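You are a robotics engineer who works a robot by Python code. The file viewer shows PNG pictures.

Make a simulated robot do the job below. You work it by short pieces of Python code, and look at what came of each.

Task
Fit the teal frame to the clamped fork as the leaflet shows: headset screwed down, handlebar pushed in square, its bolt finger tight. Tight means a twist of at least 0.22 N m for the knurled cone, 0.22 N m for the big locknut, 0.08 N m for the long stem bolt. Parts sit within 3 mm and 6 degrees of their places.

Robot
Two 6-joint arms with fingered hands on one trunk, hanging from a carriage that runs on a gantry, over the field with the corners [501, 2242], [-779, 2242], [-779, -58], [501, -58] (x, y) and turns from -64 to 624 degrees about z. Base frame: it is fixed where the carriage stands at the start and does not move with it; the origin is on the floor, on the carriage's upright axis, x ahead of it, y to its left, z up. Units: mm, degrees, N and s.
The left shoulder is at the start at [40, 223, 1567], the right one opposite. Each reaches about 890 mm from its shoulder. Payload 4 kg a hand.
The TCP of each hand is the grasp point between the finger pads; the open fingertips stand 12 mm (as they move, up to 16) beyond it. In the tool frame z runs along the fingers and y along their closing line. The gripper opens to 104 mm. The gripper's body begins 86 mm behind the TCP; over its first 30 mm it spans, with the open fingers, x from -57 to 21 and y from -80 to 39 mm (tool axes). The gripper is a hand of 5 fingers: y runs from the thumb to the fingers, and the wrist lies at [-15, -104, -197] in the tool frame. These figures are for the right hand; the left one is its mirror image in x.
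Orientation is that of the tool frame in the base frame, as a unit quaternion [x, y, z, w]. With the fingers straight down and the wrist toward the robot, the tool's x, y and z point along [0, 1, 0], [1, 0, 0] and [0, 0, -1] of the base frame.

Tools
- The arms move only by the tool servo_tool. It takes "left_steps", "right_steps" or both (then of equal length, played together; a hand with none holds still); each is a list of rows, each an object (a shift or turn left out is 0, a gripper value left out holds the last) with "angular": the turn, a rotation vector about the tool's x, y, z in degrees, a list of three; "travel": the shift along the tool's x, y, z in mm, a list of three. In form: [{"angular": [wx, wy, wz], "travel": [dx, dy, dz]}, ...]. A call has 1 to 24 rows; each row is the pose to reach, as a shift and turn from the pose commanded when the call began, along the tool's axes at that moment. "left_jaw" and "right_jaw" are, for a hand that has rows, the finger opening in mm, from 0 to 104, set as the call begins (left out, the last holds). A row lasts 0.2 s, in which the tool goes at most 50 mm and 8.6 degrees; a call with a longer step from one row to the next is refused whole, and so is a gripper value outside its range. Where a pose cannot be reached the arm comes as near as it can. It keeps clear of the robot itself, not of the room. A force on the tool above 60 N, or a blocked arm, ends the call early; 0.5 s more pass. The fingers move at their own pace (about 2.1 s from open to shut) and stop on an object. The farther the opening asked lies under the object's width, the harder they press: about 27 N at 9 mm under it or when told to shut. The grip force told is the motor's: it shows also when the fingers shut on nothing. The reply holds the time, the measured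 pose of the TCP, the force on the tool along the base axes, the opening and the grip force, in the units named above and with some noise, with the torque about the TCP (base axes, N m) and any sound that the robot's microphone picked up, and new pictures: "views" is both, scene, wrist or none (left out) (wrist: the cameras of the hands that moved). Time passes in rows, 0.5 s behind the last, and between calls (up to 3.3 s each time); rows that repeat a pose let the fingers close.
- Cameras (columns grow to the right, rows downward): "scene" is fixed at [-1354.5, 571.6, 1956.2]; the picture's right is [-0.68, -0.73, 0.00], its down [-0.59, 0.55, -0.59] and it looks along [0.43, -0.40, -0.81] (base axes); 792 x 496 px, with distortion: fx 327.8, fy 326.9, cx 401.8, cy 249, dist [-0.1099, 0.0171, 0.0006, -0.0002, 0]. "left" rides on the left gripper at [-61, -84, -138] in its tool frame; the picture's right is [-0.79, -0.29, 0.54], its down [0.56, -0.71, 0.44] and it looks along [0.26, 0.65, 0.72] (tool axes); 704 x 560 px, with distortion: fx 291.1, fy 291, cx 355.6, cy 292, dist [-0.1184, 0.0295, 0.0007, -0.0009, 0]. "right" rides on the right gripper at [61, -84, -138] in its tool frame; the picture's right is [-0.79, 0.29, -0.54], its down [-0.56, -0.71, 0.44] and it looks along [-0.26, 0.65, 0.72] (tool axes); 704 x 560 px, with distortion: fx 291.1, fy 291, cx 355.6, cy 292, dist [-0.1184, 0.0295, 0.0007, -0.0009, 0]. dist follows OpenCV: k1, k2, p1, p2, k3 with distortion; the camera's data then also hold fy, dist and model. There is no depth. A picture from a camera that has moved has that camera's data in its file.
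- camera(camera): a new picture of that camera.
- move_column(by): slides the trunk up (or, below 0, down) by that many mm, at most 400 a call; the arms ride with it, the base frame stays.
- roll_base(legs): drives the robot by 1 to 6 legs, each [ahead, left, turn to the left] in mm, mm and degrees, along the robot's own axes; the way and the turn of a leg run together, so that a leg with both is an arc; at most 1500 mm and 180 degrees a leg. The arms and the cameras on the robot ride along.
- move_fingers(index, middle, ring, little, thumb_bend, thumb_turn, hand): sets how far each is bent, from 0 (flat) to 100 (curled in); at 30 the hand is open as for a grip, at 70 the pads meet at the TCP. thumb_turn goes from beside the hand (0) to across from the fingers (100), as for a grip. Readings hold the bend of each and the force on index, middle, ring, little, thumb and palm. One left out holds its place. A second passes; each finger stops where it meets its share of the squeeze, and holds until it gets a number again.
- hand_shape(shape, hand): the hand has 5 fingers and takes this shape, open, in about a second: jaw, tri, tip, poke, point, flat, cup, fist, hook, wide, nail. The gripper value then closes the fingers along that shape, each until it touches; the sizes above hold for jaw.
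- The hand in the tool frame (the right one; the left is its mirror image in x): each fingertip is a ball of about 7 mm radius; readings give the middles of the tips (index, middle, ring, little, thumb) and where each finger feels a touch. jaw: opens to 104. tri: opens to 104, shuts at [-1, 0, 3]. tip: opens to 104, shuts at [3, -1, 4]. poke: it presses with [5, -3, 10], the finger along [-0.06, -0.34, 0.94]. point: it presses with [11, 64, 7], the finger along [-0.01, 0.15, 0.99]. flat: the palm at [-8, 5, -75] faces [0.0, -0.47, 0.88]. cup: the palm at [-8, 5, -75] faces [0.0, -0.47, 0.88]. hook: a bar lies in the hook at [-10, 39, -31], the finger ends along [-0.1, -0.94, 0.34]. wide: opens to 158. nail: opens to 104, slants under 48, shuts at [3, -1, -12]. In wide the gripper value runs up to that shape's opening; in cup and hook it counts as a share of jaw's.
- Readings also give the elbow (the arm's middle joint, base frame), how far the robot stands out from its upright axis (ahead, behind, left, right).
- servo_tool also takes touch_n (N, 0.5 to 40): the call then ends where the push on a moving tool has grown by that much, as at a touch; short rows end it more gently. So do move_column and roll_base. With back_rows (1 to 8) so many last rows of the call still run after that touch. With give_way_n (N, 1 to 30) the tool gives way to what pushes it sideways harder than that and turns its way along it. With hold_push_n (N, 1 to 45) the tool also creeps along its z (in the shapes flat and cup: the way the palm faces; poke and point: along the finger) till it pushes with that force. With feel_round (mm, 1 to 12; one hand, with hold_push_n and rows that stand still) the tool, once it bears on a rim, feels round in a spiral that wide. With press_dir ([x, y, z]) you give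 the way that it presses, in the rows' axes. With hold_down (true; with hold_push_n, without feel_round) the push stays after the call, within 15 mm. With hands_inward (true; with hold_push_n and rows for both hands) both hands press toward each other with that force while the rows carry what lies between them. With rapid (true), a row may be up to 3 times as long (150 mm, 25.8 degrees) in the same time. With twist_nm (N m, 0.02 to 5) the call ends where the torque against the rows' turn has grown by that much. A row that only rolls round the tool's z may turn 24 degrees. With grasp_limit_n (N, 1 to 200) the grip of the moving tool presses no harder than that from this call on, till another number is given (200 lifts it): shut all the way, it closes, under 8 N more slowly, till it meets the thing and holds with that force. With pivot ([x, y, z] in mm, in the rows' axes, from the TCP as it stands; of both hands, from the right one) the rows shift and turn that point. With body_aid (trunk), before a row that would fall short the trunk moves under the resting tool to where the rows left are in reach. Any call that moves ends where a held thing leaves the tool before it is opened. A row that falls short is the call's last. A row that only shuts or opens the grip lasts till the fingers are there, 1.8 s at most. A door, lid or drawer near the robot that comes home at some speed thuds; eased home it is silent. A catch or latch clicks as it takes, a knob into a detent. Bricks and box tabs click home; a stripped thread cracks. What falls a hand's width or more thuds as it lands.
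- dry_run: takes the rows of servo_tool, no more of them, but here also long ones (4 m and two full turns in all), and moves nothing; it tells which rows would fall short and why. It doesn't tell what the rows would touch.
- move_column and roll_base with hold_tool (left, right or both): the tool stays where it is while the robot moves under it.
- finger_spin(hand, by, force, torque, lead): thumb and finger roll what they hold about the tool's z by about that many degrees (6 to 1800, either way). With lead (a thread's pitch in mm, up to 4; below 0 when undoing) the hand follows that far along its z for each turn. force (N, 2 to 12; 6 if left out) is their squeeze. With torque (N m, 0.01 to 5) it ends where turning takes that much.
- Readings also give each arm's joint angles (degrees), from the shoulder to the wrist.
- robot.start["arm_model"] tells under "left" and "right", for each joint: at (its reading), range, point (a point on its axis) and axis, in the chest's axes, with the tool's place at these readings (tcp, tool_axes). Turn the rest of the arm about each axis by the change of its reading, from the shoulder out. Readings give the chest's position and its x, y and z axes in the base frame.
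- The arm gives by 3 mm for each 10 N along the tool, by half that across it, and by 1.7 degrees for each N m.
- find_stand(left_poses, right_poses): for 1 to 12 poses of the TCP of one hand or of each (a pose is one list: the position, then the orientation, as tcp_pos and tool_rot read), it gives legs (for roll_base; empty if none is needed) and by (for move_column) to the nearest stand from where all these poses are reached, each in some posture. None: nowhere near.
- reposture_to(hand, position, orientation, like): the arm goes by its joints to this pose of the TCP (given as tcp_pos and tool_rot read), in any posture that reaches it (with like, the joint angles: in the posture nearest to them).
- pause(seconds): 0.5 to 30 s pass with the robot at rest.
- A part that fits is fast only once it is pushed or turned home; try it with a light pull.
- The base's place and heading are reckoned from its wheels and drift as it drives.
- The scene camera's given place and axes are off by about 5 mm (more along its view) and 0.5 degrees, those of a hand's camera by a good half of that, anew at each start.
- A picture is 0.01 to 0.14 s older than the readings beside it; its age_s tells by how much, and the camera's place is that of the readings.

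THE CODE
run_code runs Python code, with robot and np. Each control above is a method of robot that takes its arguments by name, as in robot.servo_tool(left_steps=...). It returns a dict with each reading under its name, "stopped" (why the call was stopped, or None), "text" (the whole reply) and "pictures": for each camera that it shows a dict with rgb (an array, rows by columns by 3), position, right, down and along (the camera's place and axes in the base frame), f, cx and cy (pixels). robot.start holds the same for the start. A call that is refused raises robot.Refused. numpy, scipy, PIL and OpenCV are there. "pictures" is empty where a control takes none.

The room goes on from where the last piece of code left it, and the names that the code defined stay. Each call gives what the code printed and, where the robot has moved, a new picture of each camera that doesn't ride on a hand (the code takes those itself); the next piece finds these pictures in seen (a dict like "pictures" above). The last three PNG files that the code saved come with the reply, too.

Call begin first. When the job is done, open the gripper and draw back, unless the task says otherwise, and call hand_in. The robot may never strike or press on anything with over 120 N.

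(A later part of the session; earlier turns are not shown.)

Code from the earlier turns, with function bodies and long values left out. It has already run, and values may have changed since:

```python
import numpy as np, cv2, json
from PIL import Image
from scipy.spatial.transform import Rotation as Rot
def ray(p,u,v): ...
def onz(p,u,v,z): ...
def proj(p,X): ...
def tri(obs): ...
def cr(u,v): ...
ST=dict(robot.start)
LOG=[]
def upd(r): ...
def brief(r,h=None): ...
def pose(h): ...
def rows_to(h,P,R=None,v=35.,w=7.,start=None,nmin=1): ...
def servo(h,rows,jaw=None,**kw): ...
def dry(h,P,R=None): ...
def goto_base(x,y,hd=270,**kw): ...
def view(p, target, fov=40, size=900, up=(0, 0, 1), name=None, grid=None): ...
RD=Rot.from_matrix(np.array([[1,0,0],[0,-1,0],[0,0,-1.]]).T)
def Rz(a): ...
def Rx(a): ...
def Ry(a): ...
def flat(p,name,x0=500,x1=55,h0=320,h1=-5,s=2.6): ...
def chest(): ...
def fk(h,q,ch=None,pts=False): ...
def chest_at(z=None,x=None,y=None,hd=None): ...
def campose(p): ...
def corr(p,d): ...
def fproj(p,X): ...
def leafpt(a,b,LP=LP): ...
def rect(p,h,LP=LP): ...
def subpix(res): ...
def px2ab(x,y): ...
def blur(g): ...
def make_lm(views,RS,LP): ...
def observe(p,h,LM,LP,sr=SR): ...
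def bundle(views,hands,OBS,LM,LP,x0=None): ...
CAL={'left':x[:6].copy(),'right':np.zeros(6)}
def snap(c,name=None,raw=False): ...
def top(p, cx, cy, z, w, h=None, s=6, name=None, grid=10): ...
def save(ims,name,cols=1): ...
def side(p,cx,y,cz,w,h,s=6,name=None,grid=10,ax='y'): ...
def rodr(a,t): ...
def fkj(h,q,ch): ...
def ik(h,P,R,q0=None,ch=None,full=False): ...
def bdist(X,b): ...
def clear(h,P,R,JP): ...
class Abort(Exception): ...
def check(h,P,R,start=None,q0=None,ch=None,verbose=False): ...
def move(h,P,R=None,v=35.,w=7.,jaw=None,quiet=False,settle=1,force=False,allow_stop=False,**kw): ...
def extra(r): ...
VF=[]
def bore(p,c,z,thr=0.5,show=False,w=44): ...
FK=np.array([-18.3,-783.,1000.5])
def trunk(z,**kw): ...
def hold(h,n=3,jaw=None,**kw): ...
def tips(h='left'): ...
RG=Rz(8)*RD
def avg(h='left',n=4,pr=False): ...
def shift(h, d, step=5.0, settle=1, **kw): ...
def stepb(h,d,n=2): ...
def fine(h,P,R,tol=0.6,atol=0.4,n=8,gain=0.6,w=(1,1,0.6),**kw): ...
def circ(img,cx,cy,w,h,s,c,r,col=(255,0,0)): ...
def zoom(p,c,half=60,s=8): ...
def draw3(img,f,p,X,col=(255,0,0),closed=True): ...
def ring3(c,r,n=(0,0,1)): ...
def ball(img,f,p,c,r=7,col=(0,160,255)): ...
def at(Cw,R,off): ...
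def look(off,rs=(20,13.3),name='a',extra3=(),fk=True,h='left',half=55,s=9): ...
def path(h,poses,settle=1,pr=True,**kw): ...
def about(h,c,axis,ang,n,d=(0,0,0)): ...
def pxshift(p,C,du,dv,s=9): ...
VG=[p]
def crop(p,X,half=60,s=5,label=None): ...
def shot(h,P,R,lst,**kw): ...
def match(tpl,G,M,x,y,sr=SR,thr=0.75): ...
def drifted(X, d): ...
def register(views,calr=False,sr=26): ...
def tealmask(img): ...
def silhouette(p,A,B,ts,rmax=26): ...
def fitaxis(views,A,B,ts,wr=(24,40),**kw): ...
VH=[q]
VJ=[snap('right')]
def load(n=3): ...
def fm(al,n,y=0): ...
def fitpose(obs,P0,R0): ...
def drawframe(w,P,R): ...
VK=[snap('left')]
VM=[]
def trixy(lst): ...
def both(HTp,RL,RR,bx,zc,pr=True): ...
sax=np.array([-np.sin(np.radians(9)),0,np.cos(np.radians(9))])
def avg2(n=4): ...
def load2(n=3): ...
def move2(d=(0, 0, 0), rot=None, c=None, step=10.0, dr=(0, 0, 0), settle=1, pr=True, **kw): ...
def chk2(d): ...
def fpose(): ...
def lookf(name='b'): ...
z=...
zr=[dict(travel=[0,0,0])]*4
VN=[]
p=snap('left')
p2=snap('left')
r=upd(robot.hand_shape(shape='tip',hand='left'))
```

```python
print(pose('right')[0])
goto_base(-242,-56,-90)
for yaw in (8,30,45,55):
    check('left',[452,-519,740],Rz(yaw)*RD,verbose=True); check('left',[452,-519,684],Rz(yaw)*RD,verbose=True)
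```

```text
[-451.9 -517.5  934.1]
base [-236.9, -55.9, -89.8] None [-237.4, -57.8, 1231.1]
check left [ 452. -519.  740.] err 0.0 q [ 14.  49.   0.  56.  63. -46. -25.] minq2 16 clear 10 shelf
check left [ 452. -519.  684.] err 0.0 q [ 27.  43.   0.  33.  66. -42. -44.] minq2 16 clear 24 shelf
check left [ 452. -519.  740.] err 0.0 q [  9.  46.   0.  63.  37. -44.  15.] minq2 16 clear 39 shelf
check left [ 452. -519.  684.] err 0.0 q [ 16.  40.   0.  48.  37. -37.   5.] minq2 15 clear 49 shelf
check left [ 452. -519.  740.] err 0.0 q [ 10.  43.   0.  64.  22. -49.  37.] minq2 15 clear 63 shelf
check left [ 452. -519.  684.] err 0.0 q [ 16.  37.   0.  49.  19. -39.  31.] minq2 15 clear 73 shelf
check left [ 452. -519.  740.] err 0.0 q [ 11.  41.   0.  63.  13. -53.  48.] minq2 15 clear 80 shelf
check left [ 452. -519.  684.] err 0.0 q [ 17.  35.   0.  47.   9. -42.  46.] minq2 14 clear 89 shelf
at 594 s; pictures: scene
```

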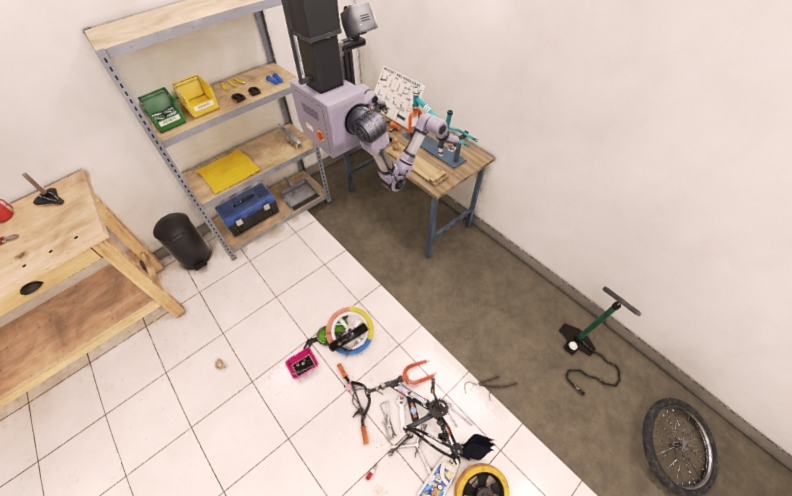

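```python
R45=Rz(45)*RD
move('left',[330,-580,820],R45,quiet=True,jaw=56)
move('left',[452,-519,735],R45,v=20,settle=2)
p=snap('left','left'); a=top(p,449,-517,682,70,s=9,grid=5); circ(a,449,-517,70,70,9,(449,-517.5),17.2); save([a],'a')
```

```text
left at [ 327.9 -583.4  819.4] err 4.0mm 0.4deg F=[-0.1, -0.2, 0.2] gap=58.0 stop=None []
left at [ 453.6 -517.3  734. ] err 2.5mm 0.5deg F=[0.3, -0.3, 0.0] gap=58.0 stop=None []
at 598 s; pictures: scene, left.png, a.png
```

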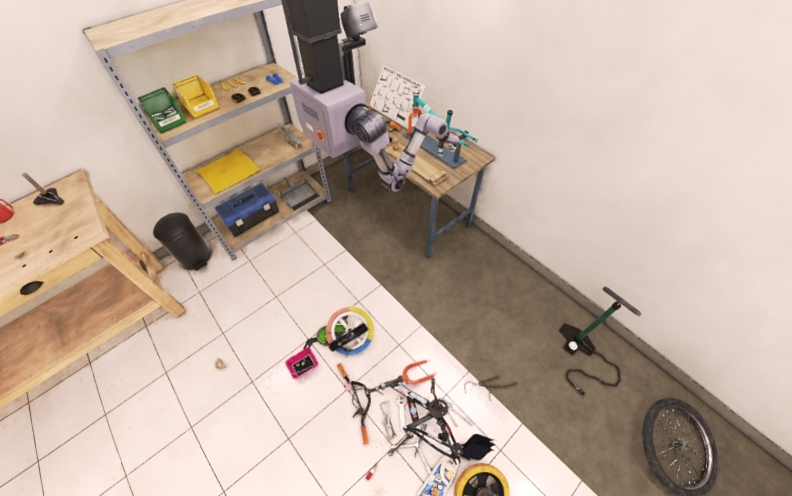

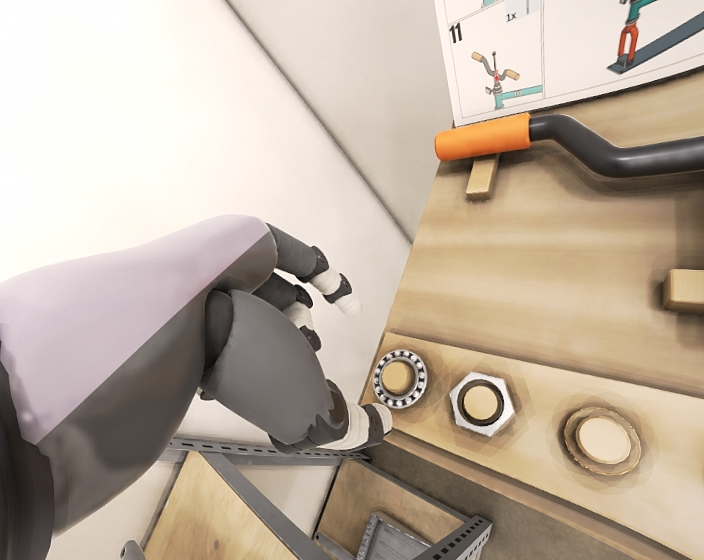

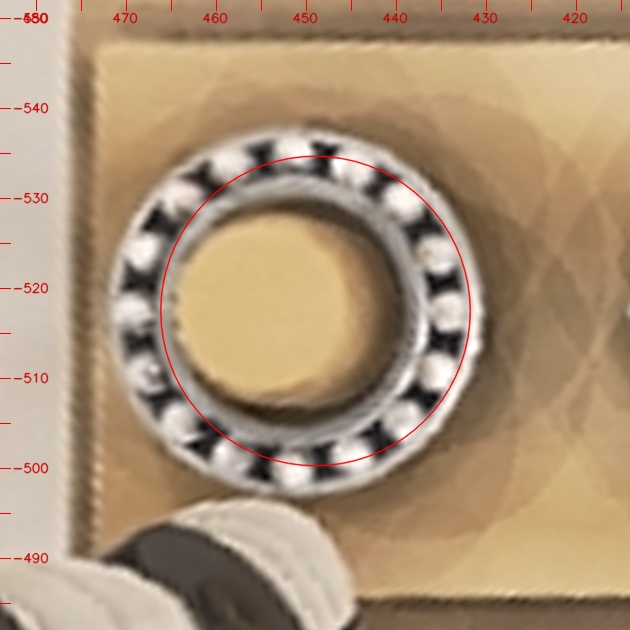

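```python
MT_={}
for h,lst in (('left',[v for v in VF+VG+VH+VJ+VM+VK if v.get('hand')=='left']),('right',[v for v in VJ+VM+VN+VK if v.get('hand')=='right'])):
    ps=[];rs=[]
    for v in lst:
        P,R=v['tcp']; o,Rc=campose(v); ps.append(R.inv().apply(o-P)); rs.append((R.inv()*Rc).as_quat())
    MT_[h]=(np.median(ps,0),Rot.from_quat(rs).mean()); print(h,len(ps),MT_[h][0],np.std(ps,0).round(2).tolist(),np.degrees((MT_[h][1].inv()*Rot.from_quat(rs)).as_rotvec()).std(0).round(2).tolist())
def tied(p,P=None,R=None):
    if P is None: P,R=p['tcp']
    o,Rc=MT_[p['hand']]; M=(R*Rc).as_matrix(); q=dict(p); q['position']=P+R.apply(o); q['right'],q['down'],q['along']=M[:,0],M[:,1],M[:,2]; return q
P0,R0=pose('left'); p0=tied(snap('left'))
g=lambda p:cv2.cvtColor(top(tied(p,P0,R0),400,-517,684,150,70,s=6,grid=0),cv2.COLOR_RGB2GRAY).astype('f4')
g0=g(p0)[60:-60,60:-60]; cum=np.zeros(3)
for d in [[.5,0,0]]*5+[[-.5,0,0]]*6+[[0,.5,0]]*4+[[0,-.5,0]]*5+[[2,0,0],[0,2,0],[-2,-2,0]]:
    cum+=d; pp=stepb('left',d); p=snap('left'); s=subpix(cv2.matchTemplate(g(p),g0,cv2.TM_CCOEFF_NORMED))
    print(cum[:2],'rep',(pp-P0),'seen',np.array([(s[0]-60)/6,-(s[1]-60)/6]),'camrep',p['position']-tied(p,P0,R0)['position'])
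```

```text
left 19 [ -64.4  -80.5 -133.1] [1.05, 0.91, 0.97] [0.07, 0.08, 0.08]
right 11 [  61.1  -87.3 -139.5] [0.67, 0.94, 0.53] [0.05, 0.06, 0.06]
[0.5 0. ] rep [ 0.   0.2 -0.2] seen [-0.1 -0.1] camrep [ 1.   0.  -0.3]
[1. 0.] rep [ 1.9  0.2 -0.6] seen [1.3 0.2] camrep [ 2.2 -0.2  0.9]
[1.5 0. ] rep [ 1.8  0.1 -0.4] seen [ 1.4 -0. ] camrep [ 2.1 -0.3  1. ]
[2. 0.] rep [ 1.8  0.1 -0.5] seen [ 1.3 -0. ] camrep [ 2.  -0.3  1. ]
[2.5 0. ] rep [0.8 1.4 0.3] seen [2.  0.3] camrep [ 2.6 -0.3  0.8]
[2. 0.] rep [0.8 1.4 0.3] seen [1.8 0.2] camrep [ 2.6 -0.3  0.8]
[1.5 0. ] rep [0.8 1.4 0.3] seen [1.7 0.2] camrep [ 2.6 -0.3  0.8]
[1. 0.] rep [0.9 1.4 0.3] seen [1.7 0.2] camrep [ 2.6 -0.3  0.8]
[0.5 0. ] rep [1.1 1.2 0.6] seen [0.7 0.1] camrep [ 1.4  0.2 -0. ]
[0. 0.] rep [ 0.6 -0.4  1.1] seen [-0.4 -0.3] camrep [0.3 0.9 0.7]
[-0.5  0. ] rep [ 0.7 -0.4  1.1] seen [-0.3 -0.2] camrep [0.4 0.9 0.7]
[-0.5  0.5] rep [0.5 2.2 0.4] seen [-1.   0.4] camrep [-2.1  1.9  0.7]
[-0.5  1. ] rep [0.5 2.1 0.5] seen [-1.   0.5] camrep [-2.1  1.9  0.8]
[-0.5  1.5] rep [-3.3  1.9  1.1] seen [-1.8  1.1] camrep [-1.   2.2  1.8]
[-0.5  2. ] rep [-0.8  3.3  0.7] seen [-1.1  2.3] camrep [-1.6  3.8  2.3]
[-0.5  1.5] rep [-0.8  3.1  0.8] seen [-1.1  2.2] camrep [-1.6  3.7  2.3]
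[-0.5  1. ] rep [-0.5  1.5  0.7] seen [-1.   0.4] camrep [-0.2  1.4  1.3]
[-0.5  0.5] rep [-0.6  1.5  0.6] seen [-1.1  0.6] camrep [-0.2  1.4  1.2]
[-0.5  0. ] rep [-1.1  0.5  0.6] seen [-1.2 -1. ] camrep [-1.9 -0.2  0.7]
[-0.5 -0.5] rep [-1.1  0.5  0.5] seen [-1.1 -0.7] camrep [-1.9 -0.2  0.7]
[ 1.5 -0.5] rep [ 0.4 -0.2  1.6] seen [ 0.2 -0.5] camrep [ 0.5 -0.1  0.7]
[1.5 1.5] rep [ 1.   2.  -0.3] seen [1.2 1.6] camrep [2.1 3.1 0.7]
[-0.5 -0.5] rep [-1.   0.2  1.2] seen [-1.3 -0.9] camrep [-0.7 -0.8  2.3]
at 611 s; pictures: scene
```

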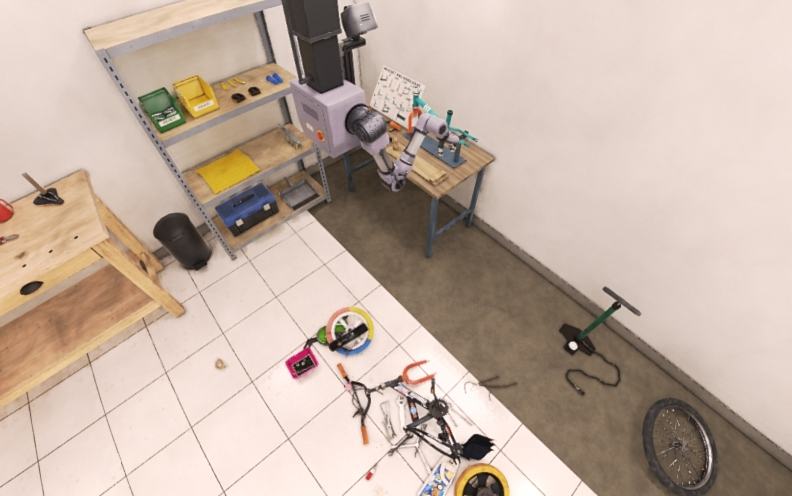

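```python
def snap(c,name=None):
    r=robot.camera(camera=c); p=r['pictures'][c]
    if name: Image.fromarray(p['rgb']).save(name+'.png')
    if c=='scene': return p
    p=corr(p,CAL[c]); p['hand']=c; P,R=pose(c); o,Rc=campose(p); mo,mR=MT_[c]
    R2=Rc*mR.inv(); P2=o-R2.apply(mo)
    if np.linalg.norm(P2-P)<5 and not ST.get('fused_'+c)==ST['clock']:
        P=(P+P2)/2; R=Rot.concatenate([R,R2]).mean(); ST[c+'_tcp_pos']=P; ST[c+'_tool_rot']=R.as_quat(); ST['fused_'+c]=ST['clock']
    elif np.linalg.norm(P2-P)>=5: print('pose mismatch',P,P2); P,R=P2,R2
    p['tcp']=(P,R); return tied(p)
def goto(h,P,R,tol=0.7,n=2,**kw):
    # precise move: fused reading, at most n corrections
    for i in range(n+1):
        snap(h); p,Rr=pose(h); e=np.linalg.norm(p-np.array(P)); ea=np.degrees((Rr.inv()*R).magnitude())
        if (e<tol and ea<0.4) or i==n: break
        if e<2.5 and ea<1: servo(h,[dict(travel=(0.7*Rr.inv().apply(np.array(P)-p)).tolist(),angular=(0.7*np.degrees((Rr.inv()*R).as_rotvec())).tolist())]*2,**kw)
        else: move(h,P,R,v=8,w=3,quiet=True,**kw)
    print('goto',p,'err',np.array(P)-p,'%.2f'%ea)
Cb=np.array([450.8,-517.6,683.5]); Pg=Cb-R45.apply([-3,-1.3,0])
move('left',Pg+[0,0,15],R45,v=12,quiet=True)
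goto('left',Pg,R45,n=3)
r=hold('left',8,jaw=20,grasp_limit_n=6); brief(r,'left'); print(tips()[[0,4]],r['left_fingertips'])
snap('left'); P0g=pose('left')[0]
r=shift('left',[0,0,25],step=2.5,touch_n=4)
p=snap('left'); P,R=pose('left')
a=top(p,451,-517,682+P[2]-P0g[2],70,s=9,grid=5); save([a],'a'); print(tips()[[0,4]],P)
```

```text
goto [ 455.2 -515.5  683.5] err [-1.3 -0.9 -0. ] 0.35
t=617.7 stop=None
 left: pos=[454.5, -515.7, 683.8] F=[-0.3, 0.0, -0.1] T=[0.03, -0.01, 0.02] gap=36.2 g=6.1 ff=[5.4, 0.0, 0.0, 0.0, 5.5, 0.1]
[[ 465.1 -536.2  679.1]
 [ 434.6 -496.3  681.2]] [[-7.0, 22.0, 4.6], [10.1, -3.1, -57.5], [27.1, -5.2, -64.8], [43.1, -7.8, -70.9], [-0.3, -27.8, 2.7]]
left [454.2, -515.3, 707.8] F=[0.0, 0.3, 0.2] T=[-0.01, -0.02, 0.03] gap=36.2 ff=[5.4, 0.0, 0.0, 0.1, 5.4, 0.0] stop=None []
[[ 465.1 -535.8  703.4]
 [ 434.5 -496.   705.5]] [ 454.5 -515.3  708.1]
at 620 s; pictures: scene, a.png
```

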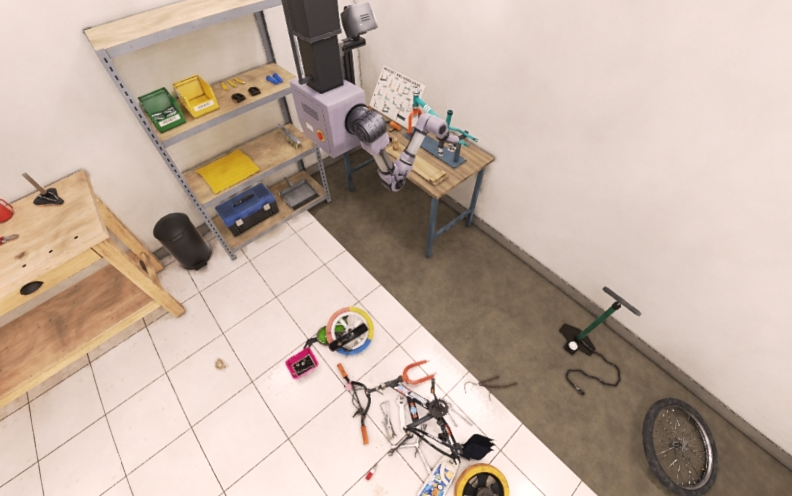

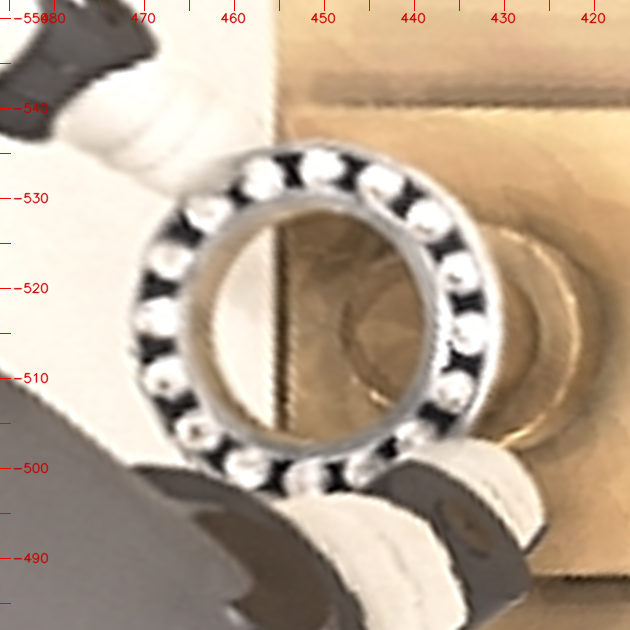

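```python
off=R.inv().apply(np.array([451.2,-516,682+P[2]-P0g[2]])-P); print(off)
move('left',[330,-580,830],R45,quiet=True)
move('left',[100,-640,1040],RG,quiet=True)
move('left',at([FK[0],FK[1],1030],RG,off),RG,quiet=True)
goto('left',at([FK[0],FK[1],1008],RG,off),RG)
look(off,rs=(17.2,13.5),name='a');
```

```text
[-2.8 -1.8  1.7]
Traceback (most recent call last):
  File "code95", line 5, in <module>
    move('left',at([FK[0],FK[1],1030],RG,off),RG,quiet=True)
    ~~~~^^^^^^^^^^^^^^^^^^^^^^^^^^^^^^^^^^^^^^^^^^^^^^^^^^^^
  File "code24", line 46, in move
    if not force and (em>2 or q2<-7 or worst[0]<15): raise Abort(f'{h} {P}: ik err {em:.1f} minq2 {q2:.1f} clear {worst} q {q}')
                                                     ^^^^^^^^^^^^^^^^^^^^^^^^^^^^^^^^^^^^^^^^^^^^^^^^^^^^^^^^^^^^^^^^^^^^^^^^^^^
Abort: left [ -15.3 -784.4 1031.7]: ik err 0.0 minq2 -7.3 clear (np.float64(134.43697683369888), 'fork') q [ 58.7  -7.3   0.   64.3 -11.5 -86.7   9.8]
at 625 s; pictures: scene
```

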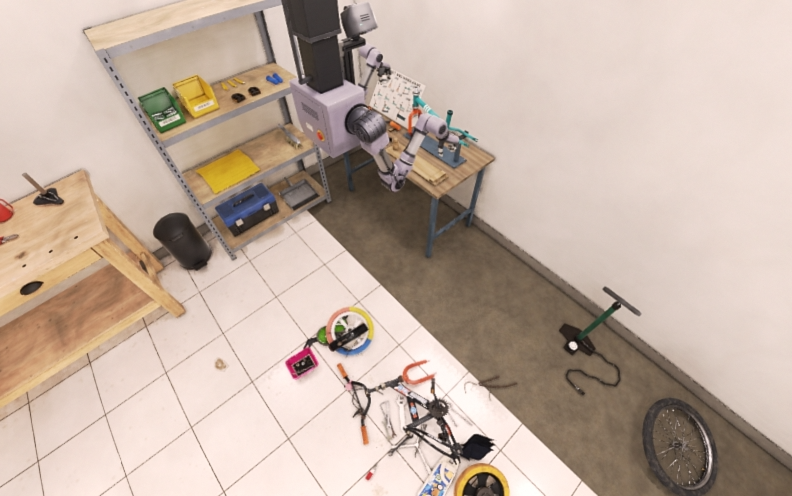

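```python
RB=Rz(-10)*RD
move('left',at([FK[0],FK[1],1035],RB,off),RB,quiet=True)
goto('left',at([FK[0],FK[1],1008],RB,off),RB)
look(off,rs=(17.2,13.5),name='a');
```

```text
goto [ -16.9 -786.1 1010.3] err [ 1.   0.8 -0.6] 0.25
at 628 s; pictures: scene, a.png
```

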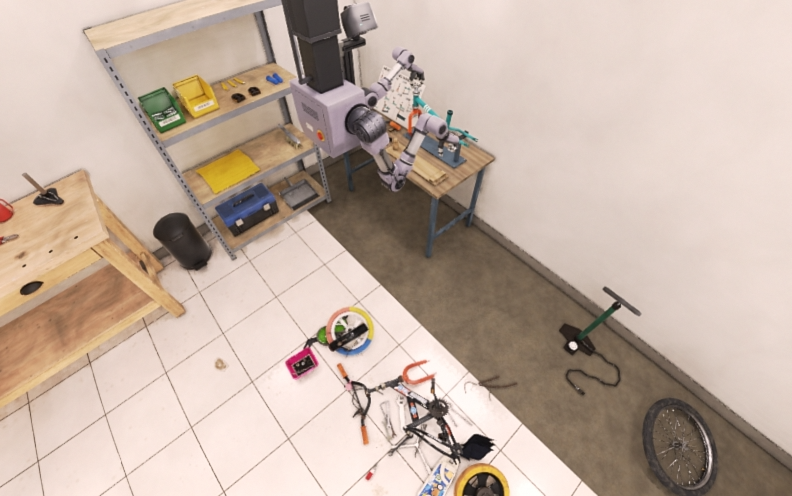

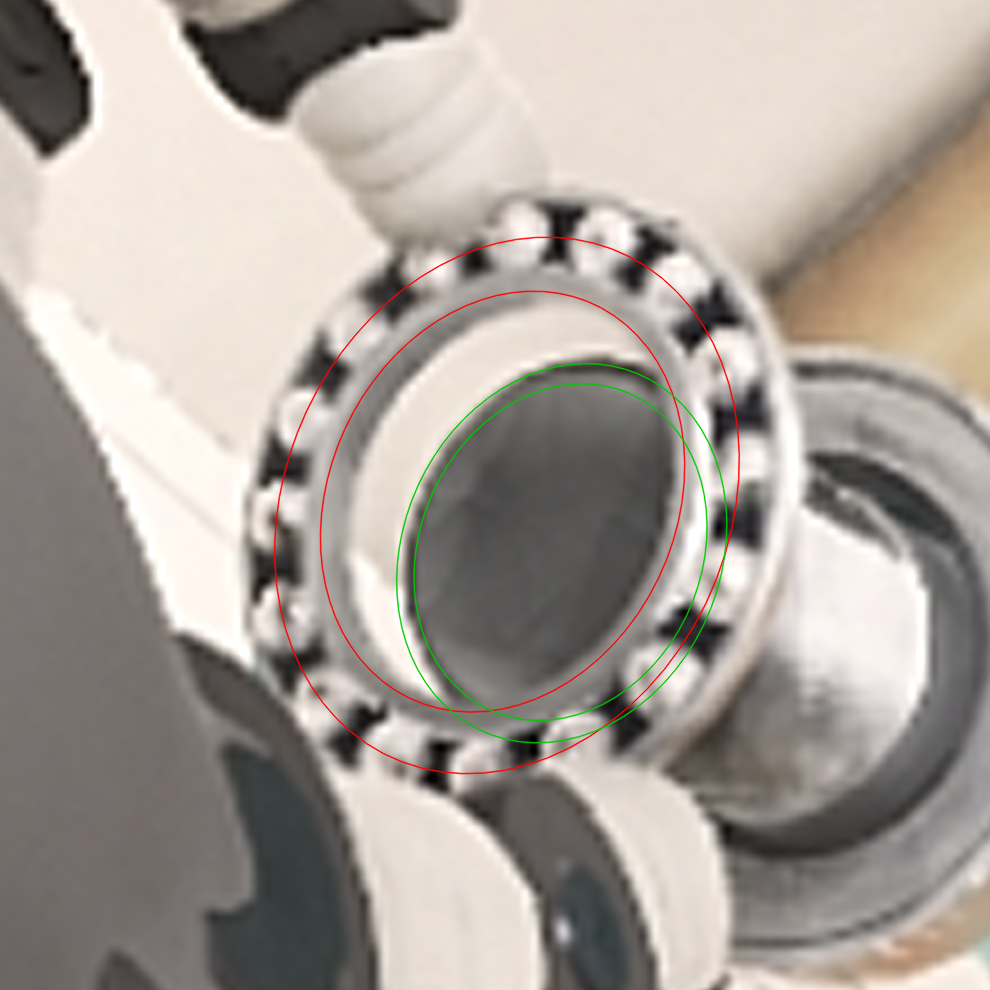

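```python
shift('left',[0.7,0.6,0],step=1)
r=shift('left',[0,0,-18],step=0.8,touch_n=2.5)
look(off,rs=(17.2,),name='a')
if not r['stopped']:
    r=shift('left',[0,0,-22],step=1,touch_n=2.5); print(tips()[[0,4]])
look(off,rs=(17.2,),name='b');
```

```text
left [-16.6, -785.5, 1010.5] F=[0.3, 0.5, -0.1] T=[0.0, -0.01, 0.01] gap=35.5 ff=[5.4, 0.0, 0.0, 0.1, 5.6, 0.0] stop=None []
left [-14.6, -785.4, 993.4] F=[-0.2, 0.9, -0.7] T=[0.0, 0.0, -0.02] gap=33.3 ff=[5.7, 0.1, 0.1, 0.0, 5.5, 0.0] stop=None []
left [-15.0, -786.6, 977.4] F=[0.1, -0.1, 1.0] T=[-0.04, 0.03, 0.0] gap=32.2 ff=[6.3, 0.1, 0.1, 0.0, 5.6, 0.0] stop=stopped in row 18 (left hand): the force on the tool changed by as much as was asked; the commanded pose now lies on the row's line, as far along as the tool got []
[[ -25.2 -806.9  973.8]
 [ -11.9 -758.3  974.9]]
at 638 s; pictures: scene, a.png, b.png
```

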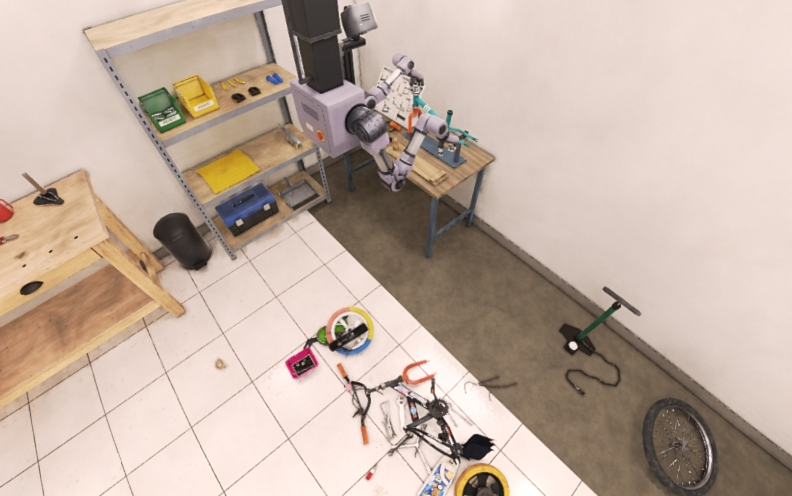

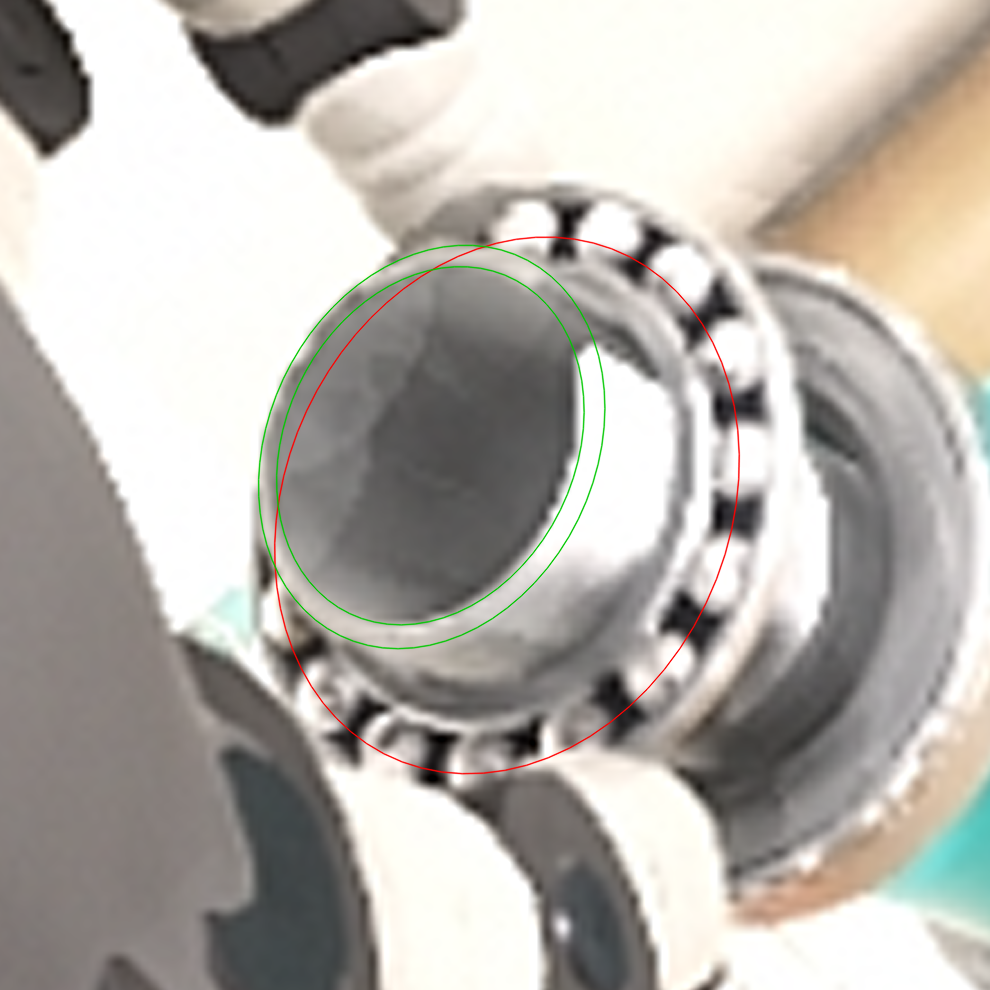

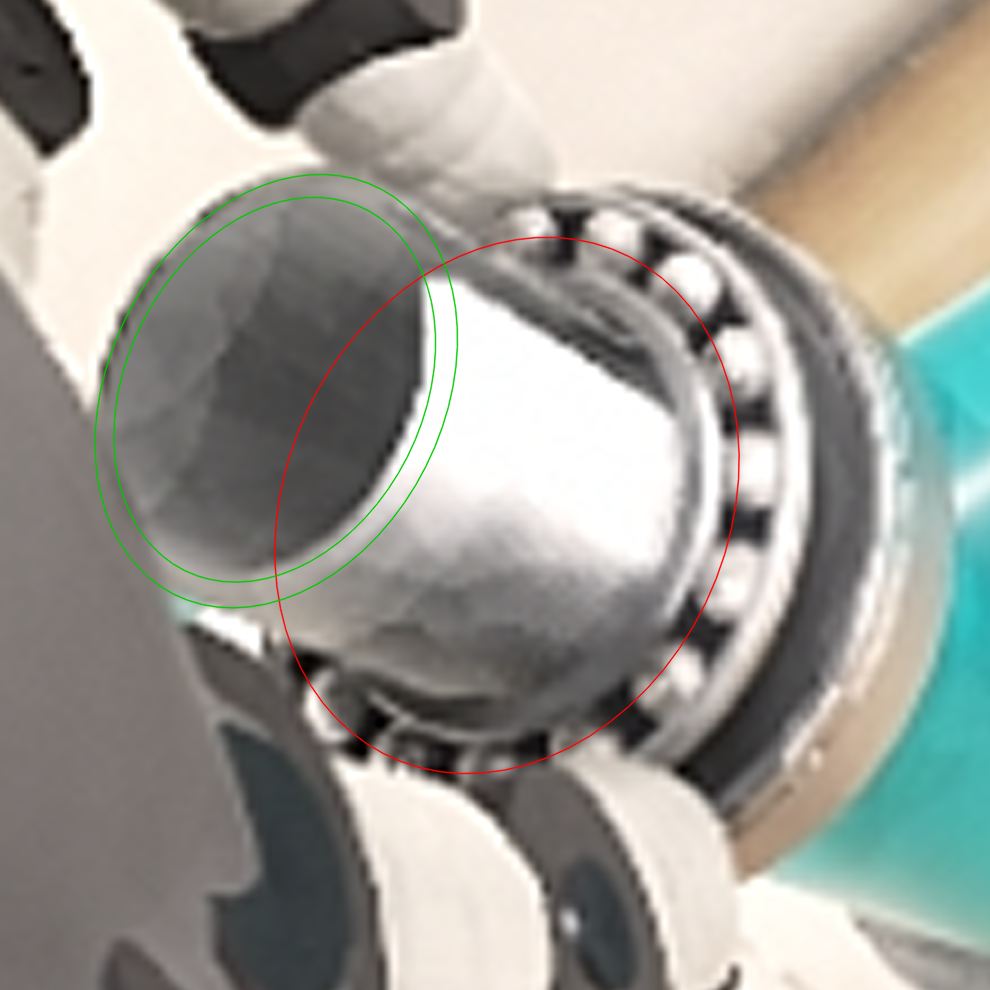

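```python
r=hold('left',4,jaw=56); print(extra(r),r['left_finger_gap'])
r=shift('left',[0,0,60],step=8,touch_n=4)
p1=snap('left')
move('left',[70,-660,1030],RD,quiet=True)
move('left',[70,-640,920],RD,quiet=True,settle=2); p2=snap('left')
save([top(p1,-18,-783,966,70,s=9,grid=5),side(p2,-18,-783,975,70,70,s=9,grid=5)],'a',2)
move('left',[200,-580,850],RG,quiet=True,jaw=60)
move('left',[222,-519,740],RG,settle=2)
p=snap('left'); a=top(p,218,-517,689,70,s=9,grid=5); circ(a,218,-517,70,70,9,(219,-517.3),22); circ(a,218,-517,70,70,9,(219,-517.3),13); save([a],'b')
```

```text
[] 58.8
left [-15.2, -784.4, 1038.3] F=[-0.6, 0.3, 0.3] T=[0.01, -0.01, 0.01] gap=58.8 ff=[0.0, 0.0, 0.0, 0.0, 0.0, 0.1] stop=None []
left at [ 220.  -518.9  740.2] err 2.0mm 0.3deg F=[0.3, 0.0, 0.5] gap=62.1 stop=None []
at 649 s; pictures: scene, a.png, b.png
```

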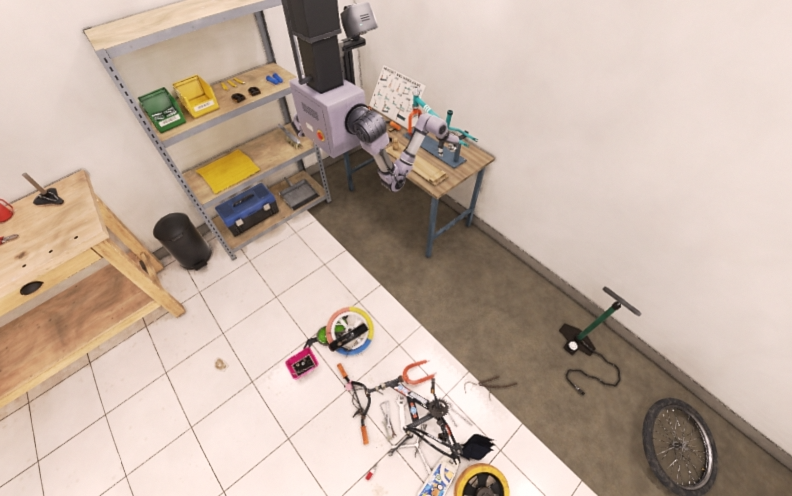

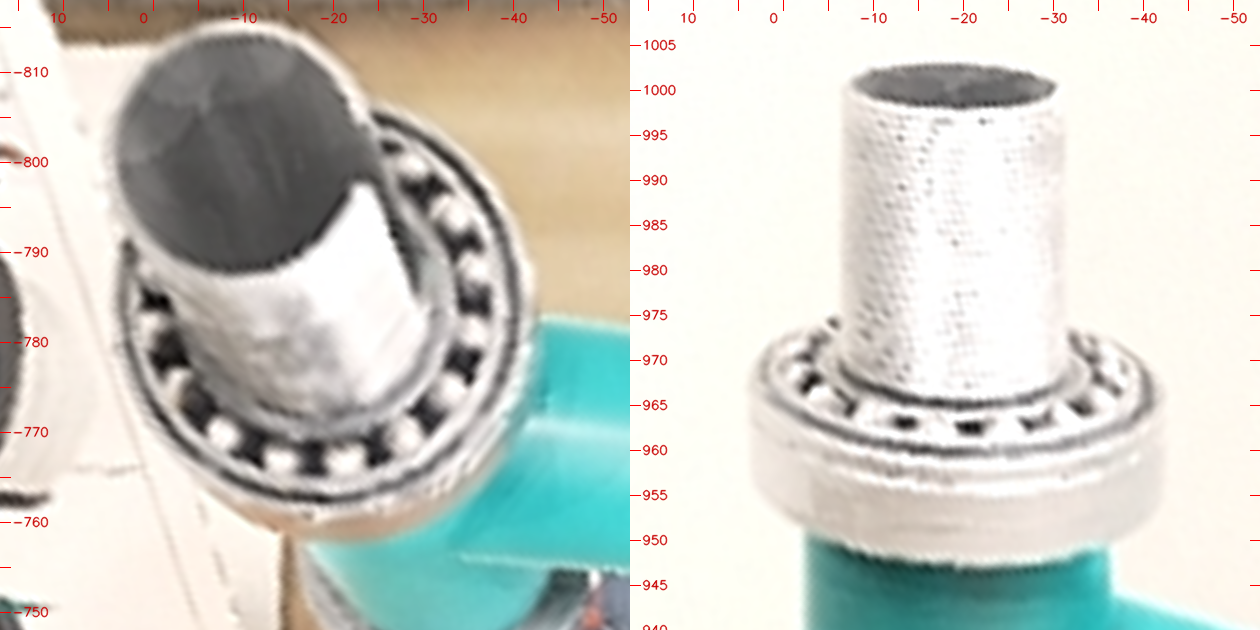

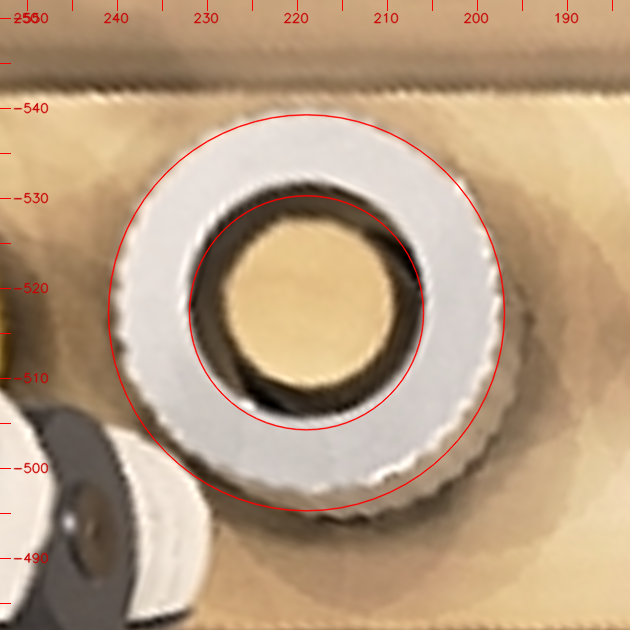

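```python
Cb=np.array([218.8,-518.4,688]); Pg=Cb-RG.apply([-3,-1.3,0])
move('left',Pg+[0,0,15],RG,v=12,quiet=True)
goto('left',Pg,RG,n=3)
r=hold('left',8,jaw=20,grasp_limit_n=9); brief(r,'left'); print(tips()[[0,4]],r['left_fingertips'])
snap('left'); P0g=pose('left')[0]
r=shift('left',[0,0,30],step=2.5,touch_n=4)
p=snap('left'); P,R=pose('left')
a=top(p,219,-517,689+P[2]-P0g[2],70,s=9,grid=5); save([a],'a'); print(tips()[[0,4]],P)
```

```text
goto [ 222.3 -519.   688.2] err [-0.4 -0.2 -0.2] 0.38
t=654.1 stop=None
 left: pos=[222.0, -518.8, 687.3] F=[-0.2, 0.0, -0.2] T=[-0.02, 0.0, 0.02] gap=36.3 g=8.7 ff=[7.9, 0.1, 0.0, 0.1, 7.9, 0.0]
[[ 217.2 -543.1  683.3]
 [ 219.  -490.3  683.7]] [[-8.3, 23.3, 4.0], [10.2, -2.8, -59.0], [27.0, -5.0, -65.8], [43.1, -6.6, -70.9], [1.2, -28.6, 3.6]]
left [221.1, -519.3, 717.8] F=[0.1, -0.3, -0.5] T=[0.02, 0.0, -0.02] gap=36.3 ff=[7.9, 0.0, 0.0, 0.1, 7.9, 0.0] stop=None []
[[ 216.6 -543.2  714. ]
 [ 218.5 -490.4  714.4]] [ 221.4 -518.9  718. ]
at 657 s; pictures: scene, a.png
```

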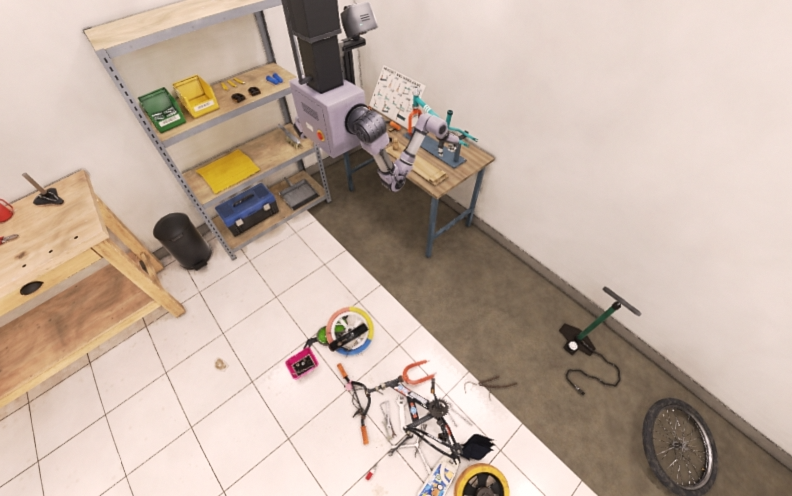

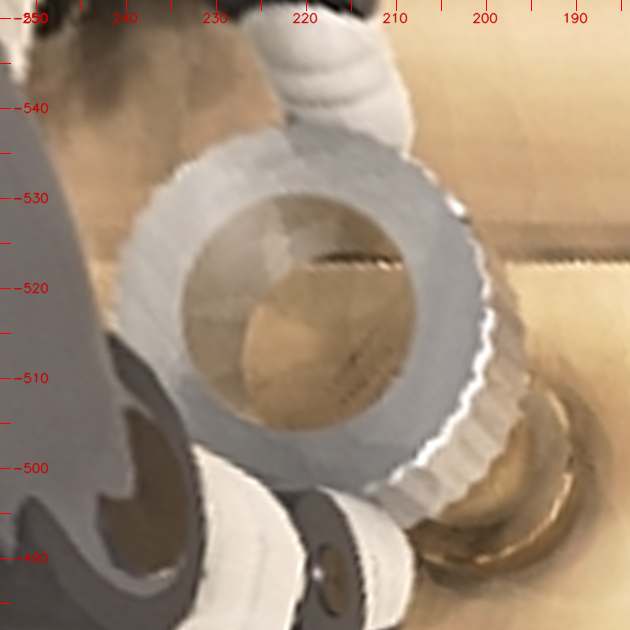

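```python
off=R.inv().apply(np.array([220.7,-517.3,689+P[2]-P0g[2]])-P); print(off)
move('left',[200,-560,830],RG,quiet=True)
move('left',[80,-660,1050],RB,quiet=True)
move('left',at([FK[0],FK[1],1040],RB,off),RB,quiet=True)
goto('left',at([FK[0],FK[1],1016],RB,off),RB,n=3)
P,R=pose('left'); C=P+R.apply(off)
look(off,rs=(21,13.1),name='a',extra3=[ring3(C-[0,0,11],13.1),ring3(C-[0,0,11],21)]);
```

```text
[-0.5 -1.7 -1.1]
left at [ -20.  -782.  1042.3] err 4.8mm 0.3deg F=[0.5, -0.1, 0.1] gap=36.2 stop=None []
goto [ -19.8 -785.7 1015.2] err [ 1.7  1.  -0.3] 0.26
at 664 s; pictures: scene, a.png
```

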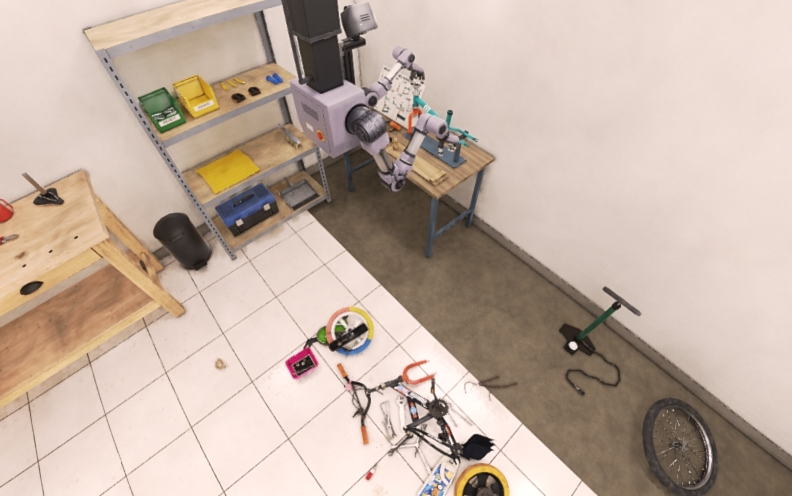

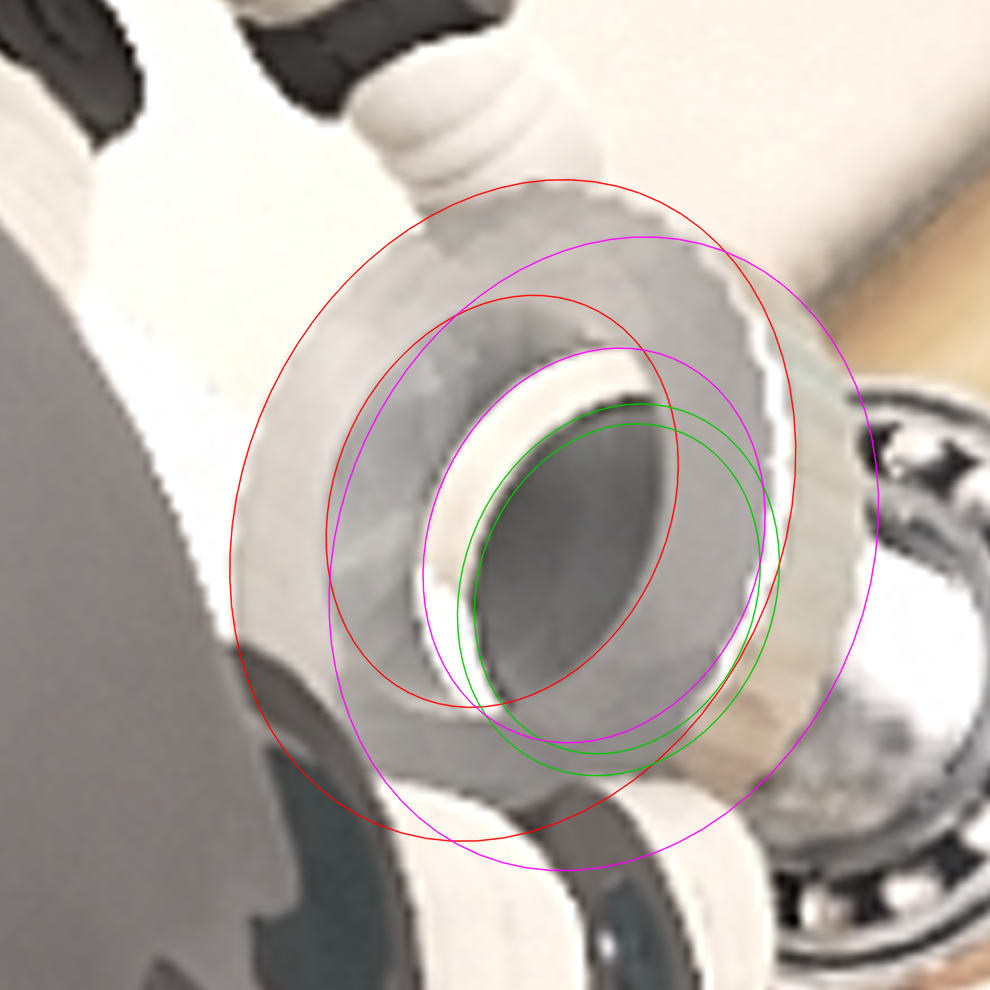

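```python
p=snap('left'); P,R=pose('left'); C=P+R.apply(off)
d=(FK+pxshift(p,FK,4,-8))-(C+pxshift(p,C,-6,-2)); d[2]=0; print(d)
shift('left',d,step=1)
P,R=pose('left'); p=snap('left'); C=pose('left')[0]+R.apply(off)
look(off,rs=(13.1,),name='a',extra3=[ring3(C-[0,0,10],13.1)])
r=shift('left',[0,0,-14],step=0.7,touch_n=2.5)
avg('left',3); print(ST['left_ft_force'],ST['left_wrist_torque'].round(3).tolist())
look(off,rs=(13.1,),name='b'); print(pose('left')[0]+pose('left')[1].apply(off))
```

```text
[0.9 1.1 0. ]
left [-17.3, -784.8, 1014.0] F=[1.5, 0.2, 0.0] T=[0.0, 0.01, 0.0] gap=35.1 ff=[7.8, 0.1, 0.1, 0.0, 7.9, 0.0] stop=None []
left [-17.4, -785.4, 1001.8] F=[-0.8, -1.1, -0.6] T=[0.03, -0.01, 0.0] gap=35.6 ff=[8.6, 0.0, 0.0, 0.0, 7.6, 0.0] stop=None []
[-2.2 -0.6  0.6] [0.02, -0.013, 0.003]
[ -18.6 -782.7 1002.9]
at 671 s; pictures: scene, a.png, b.png
```

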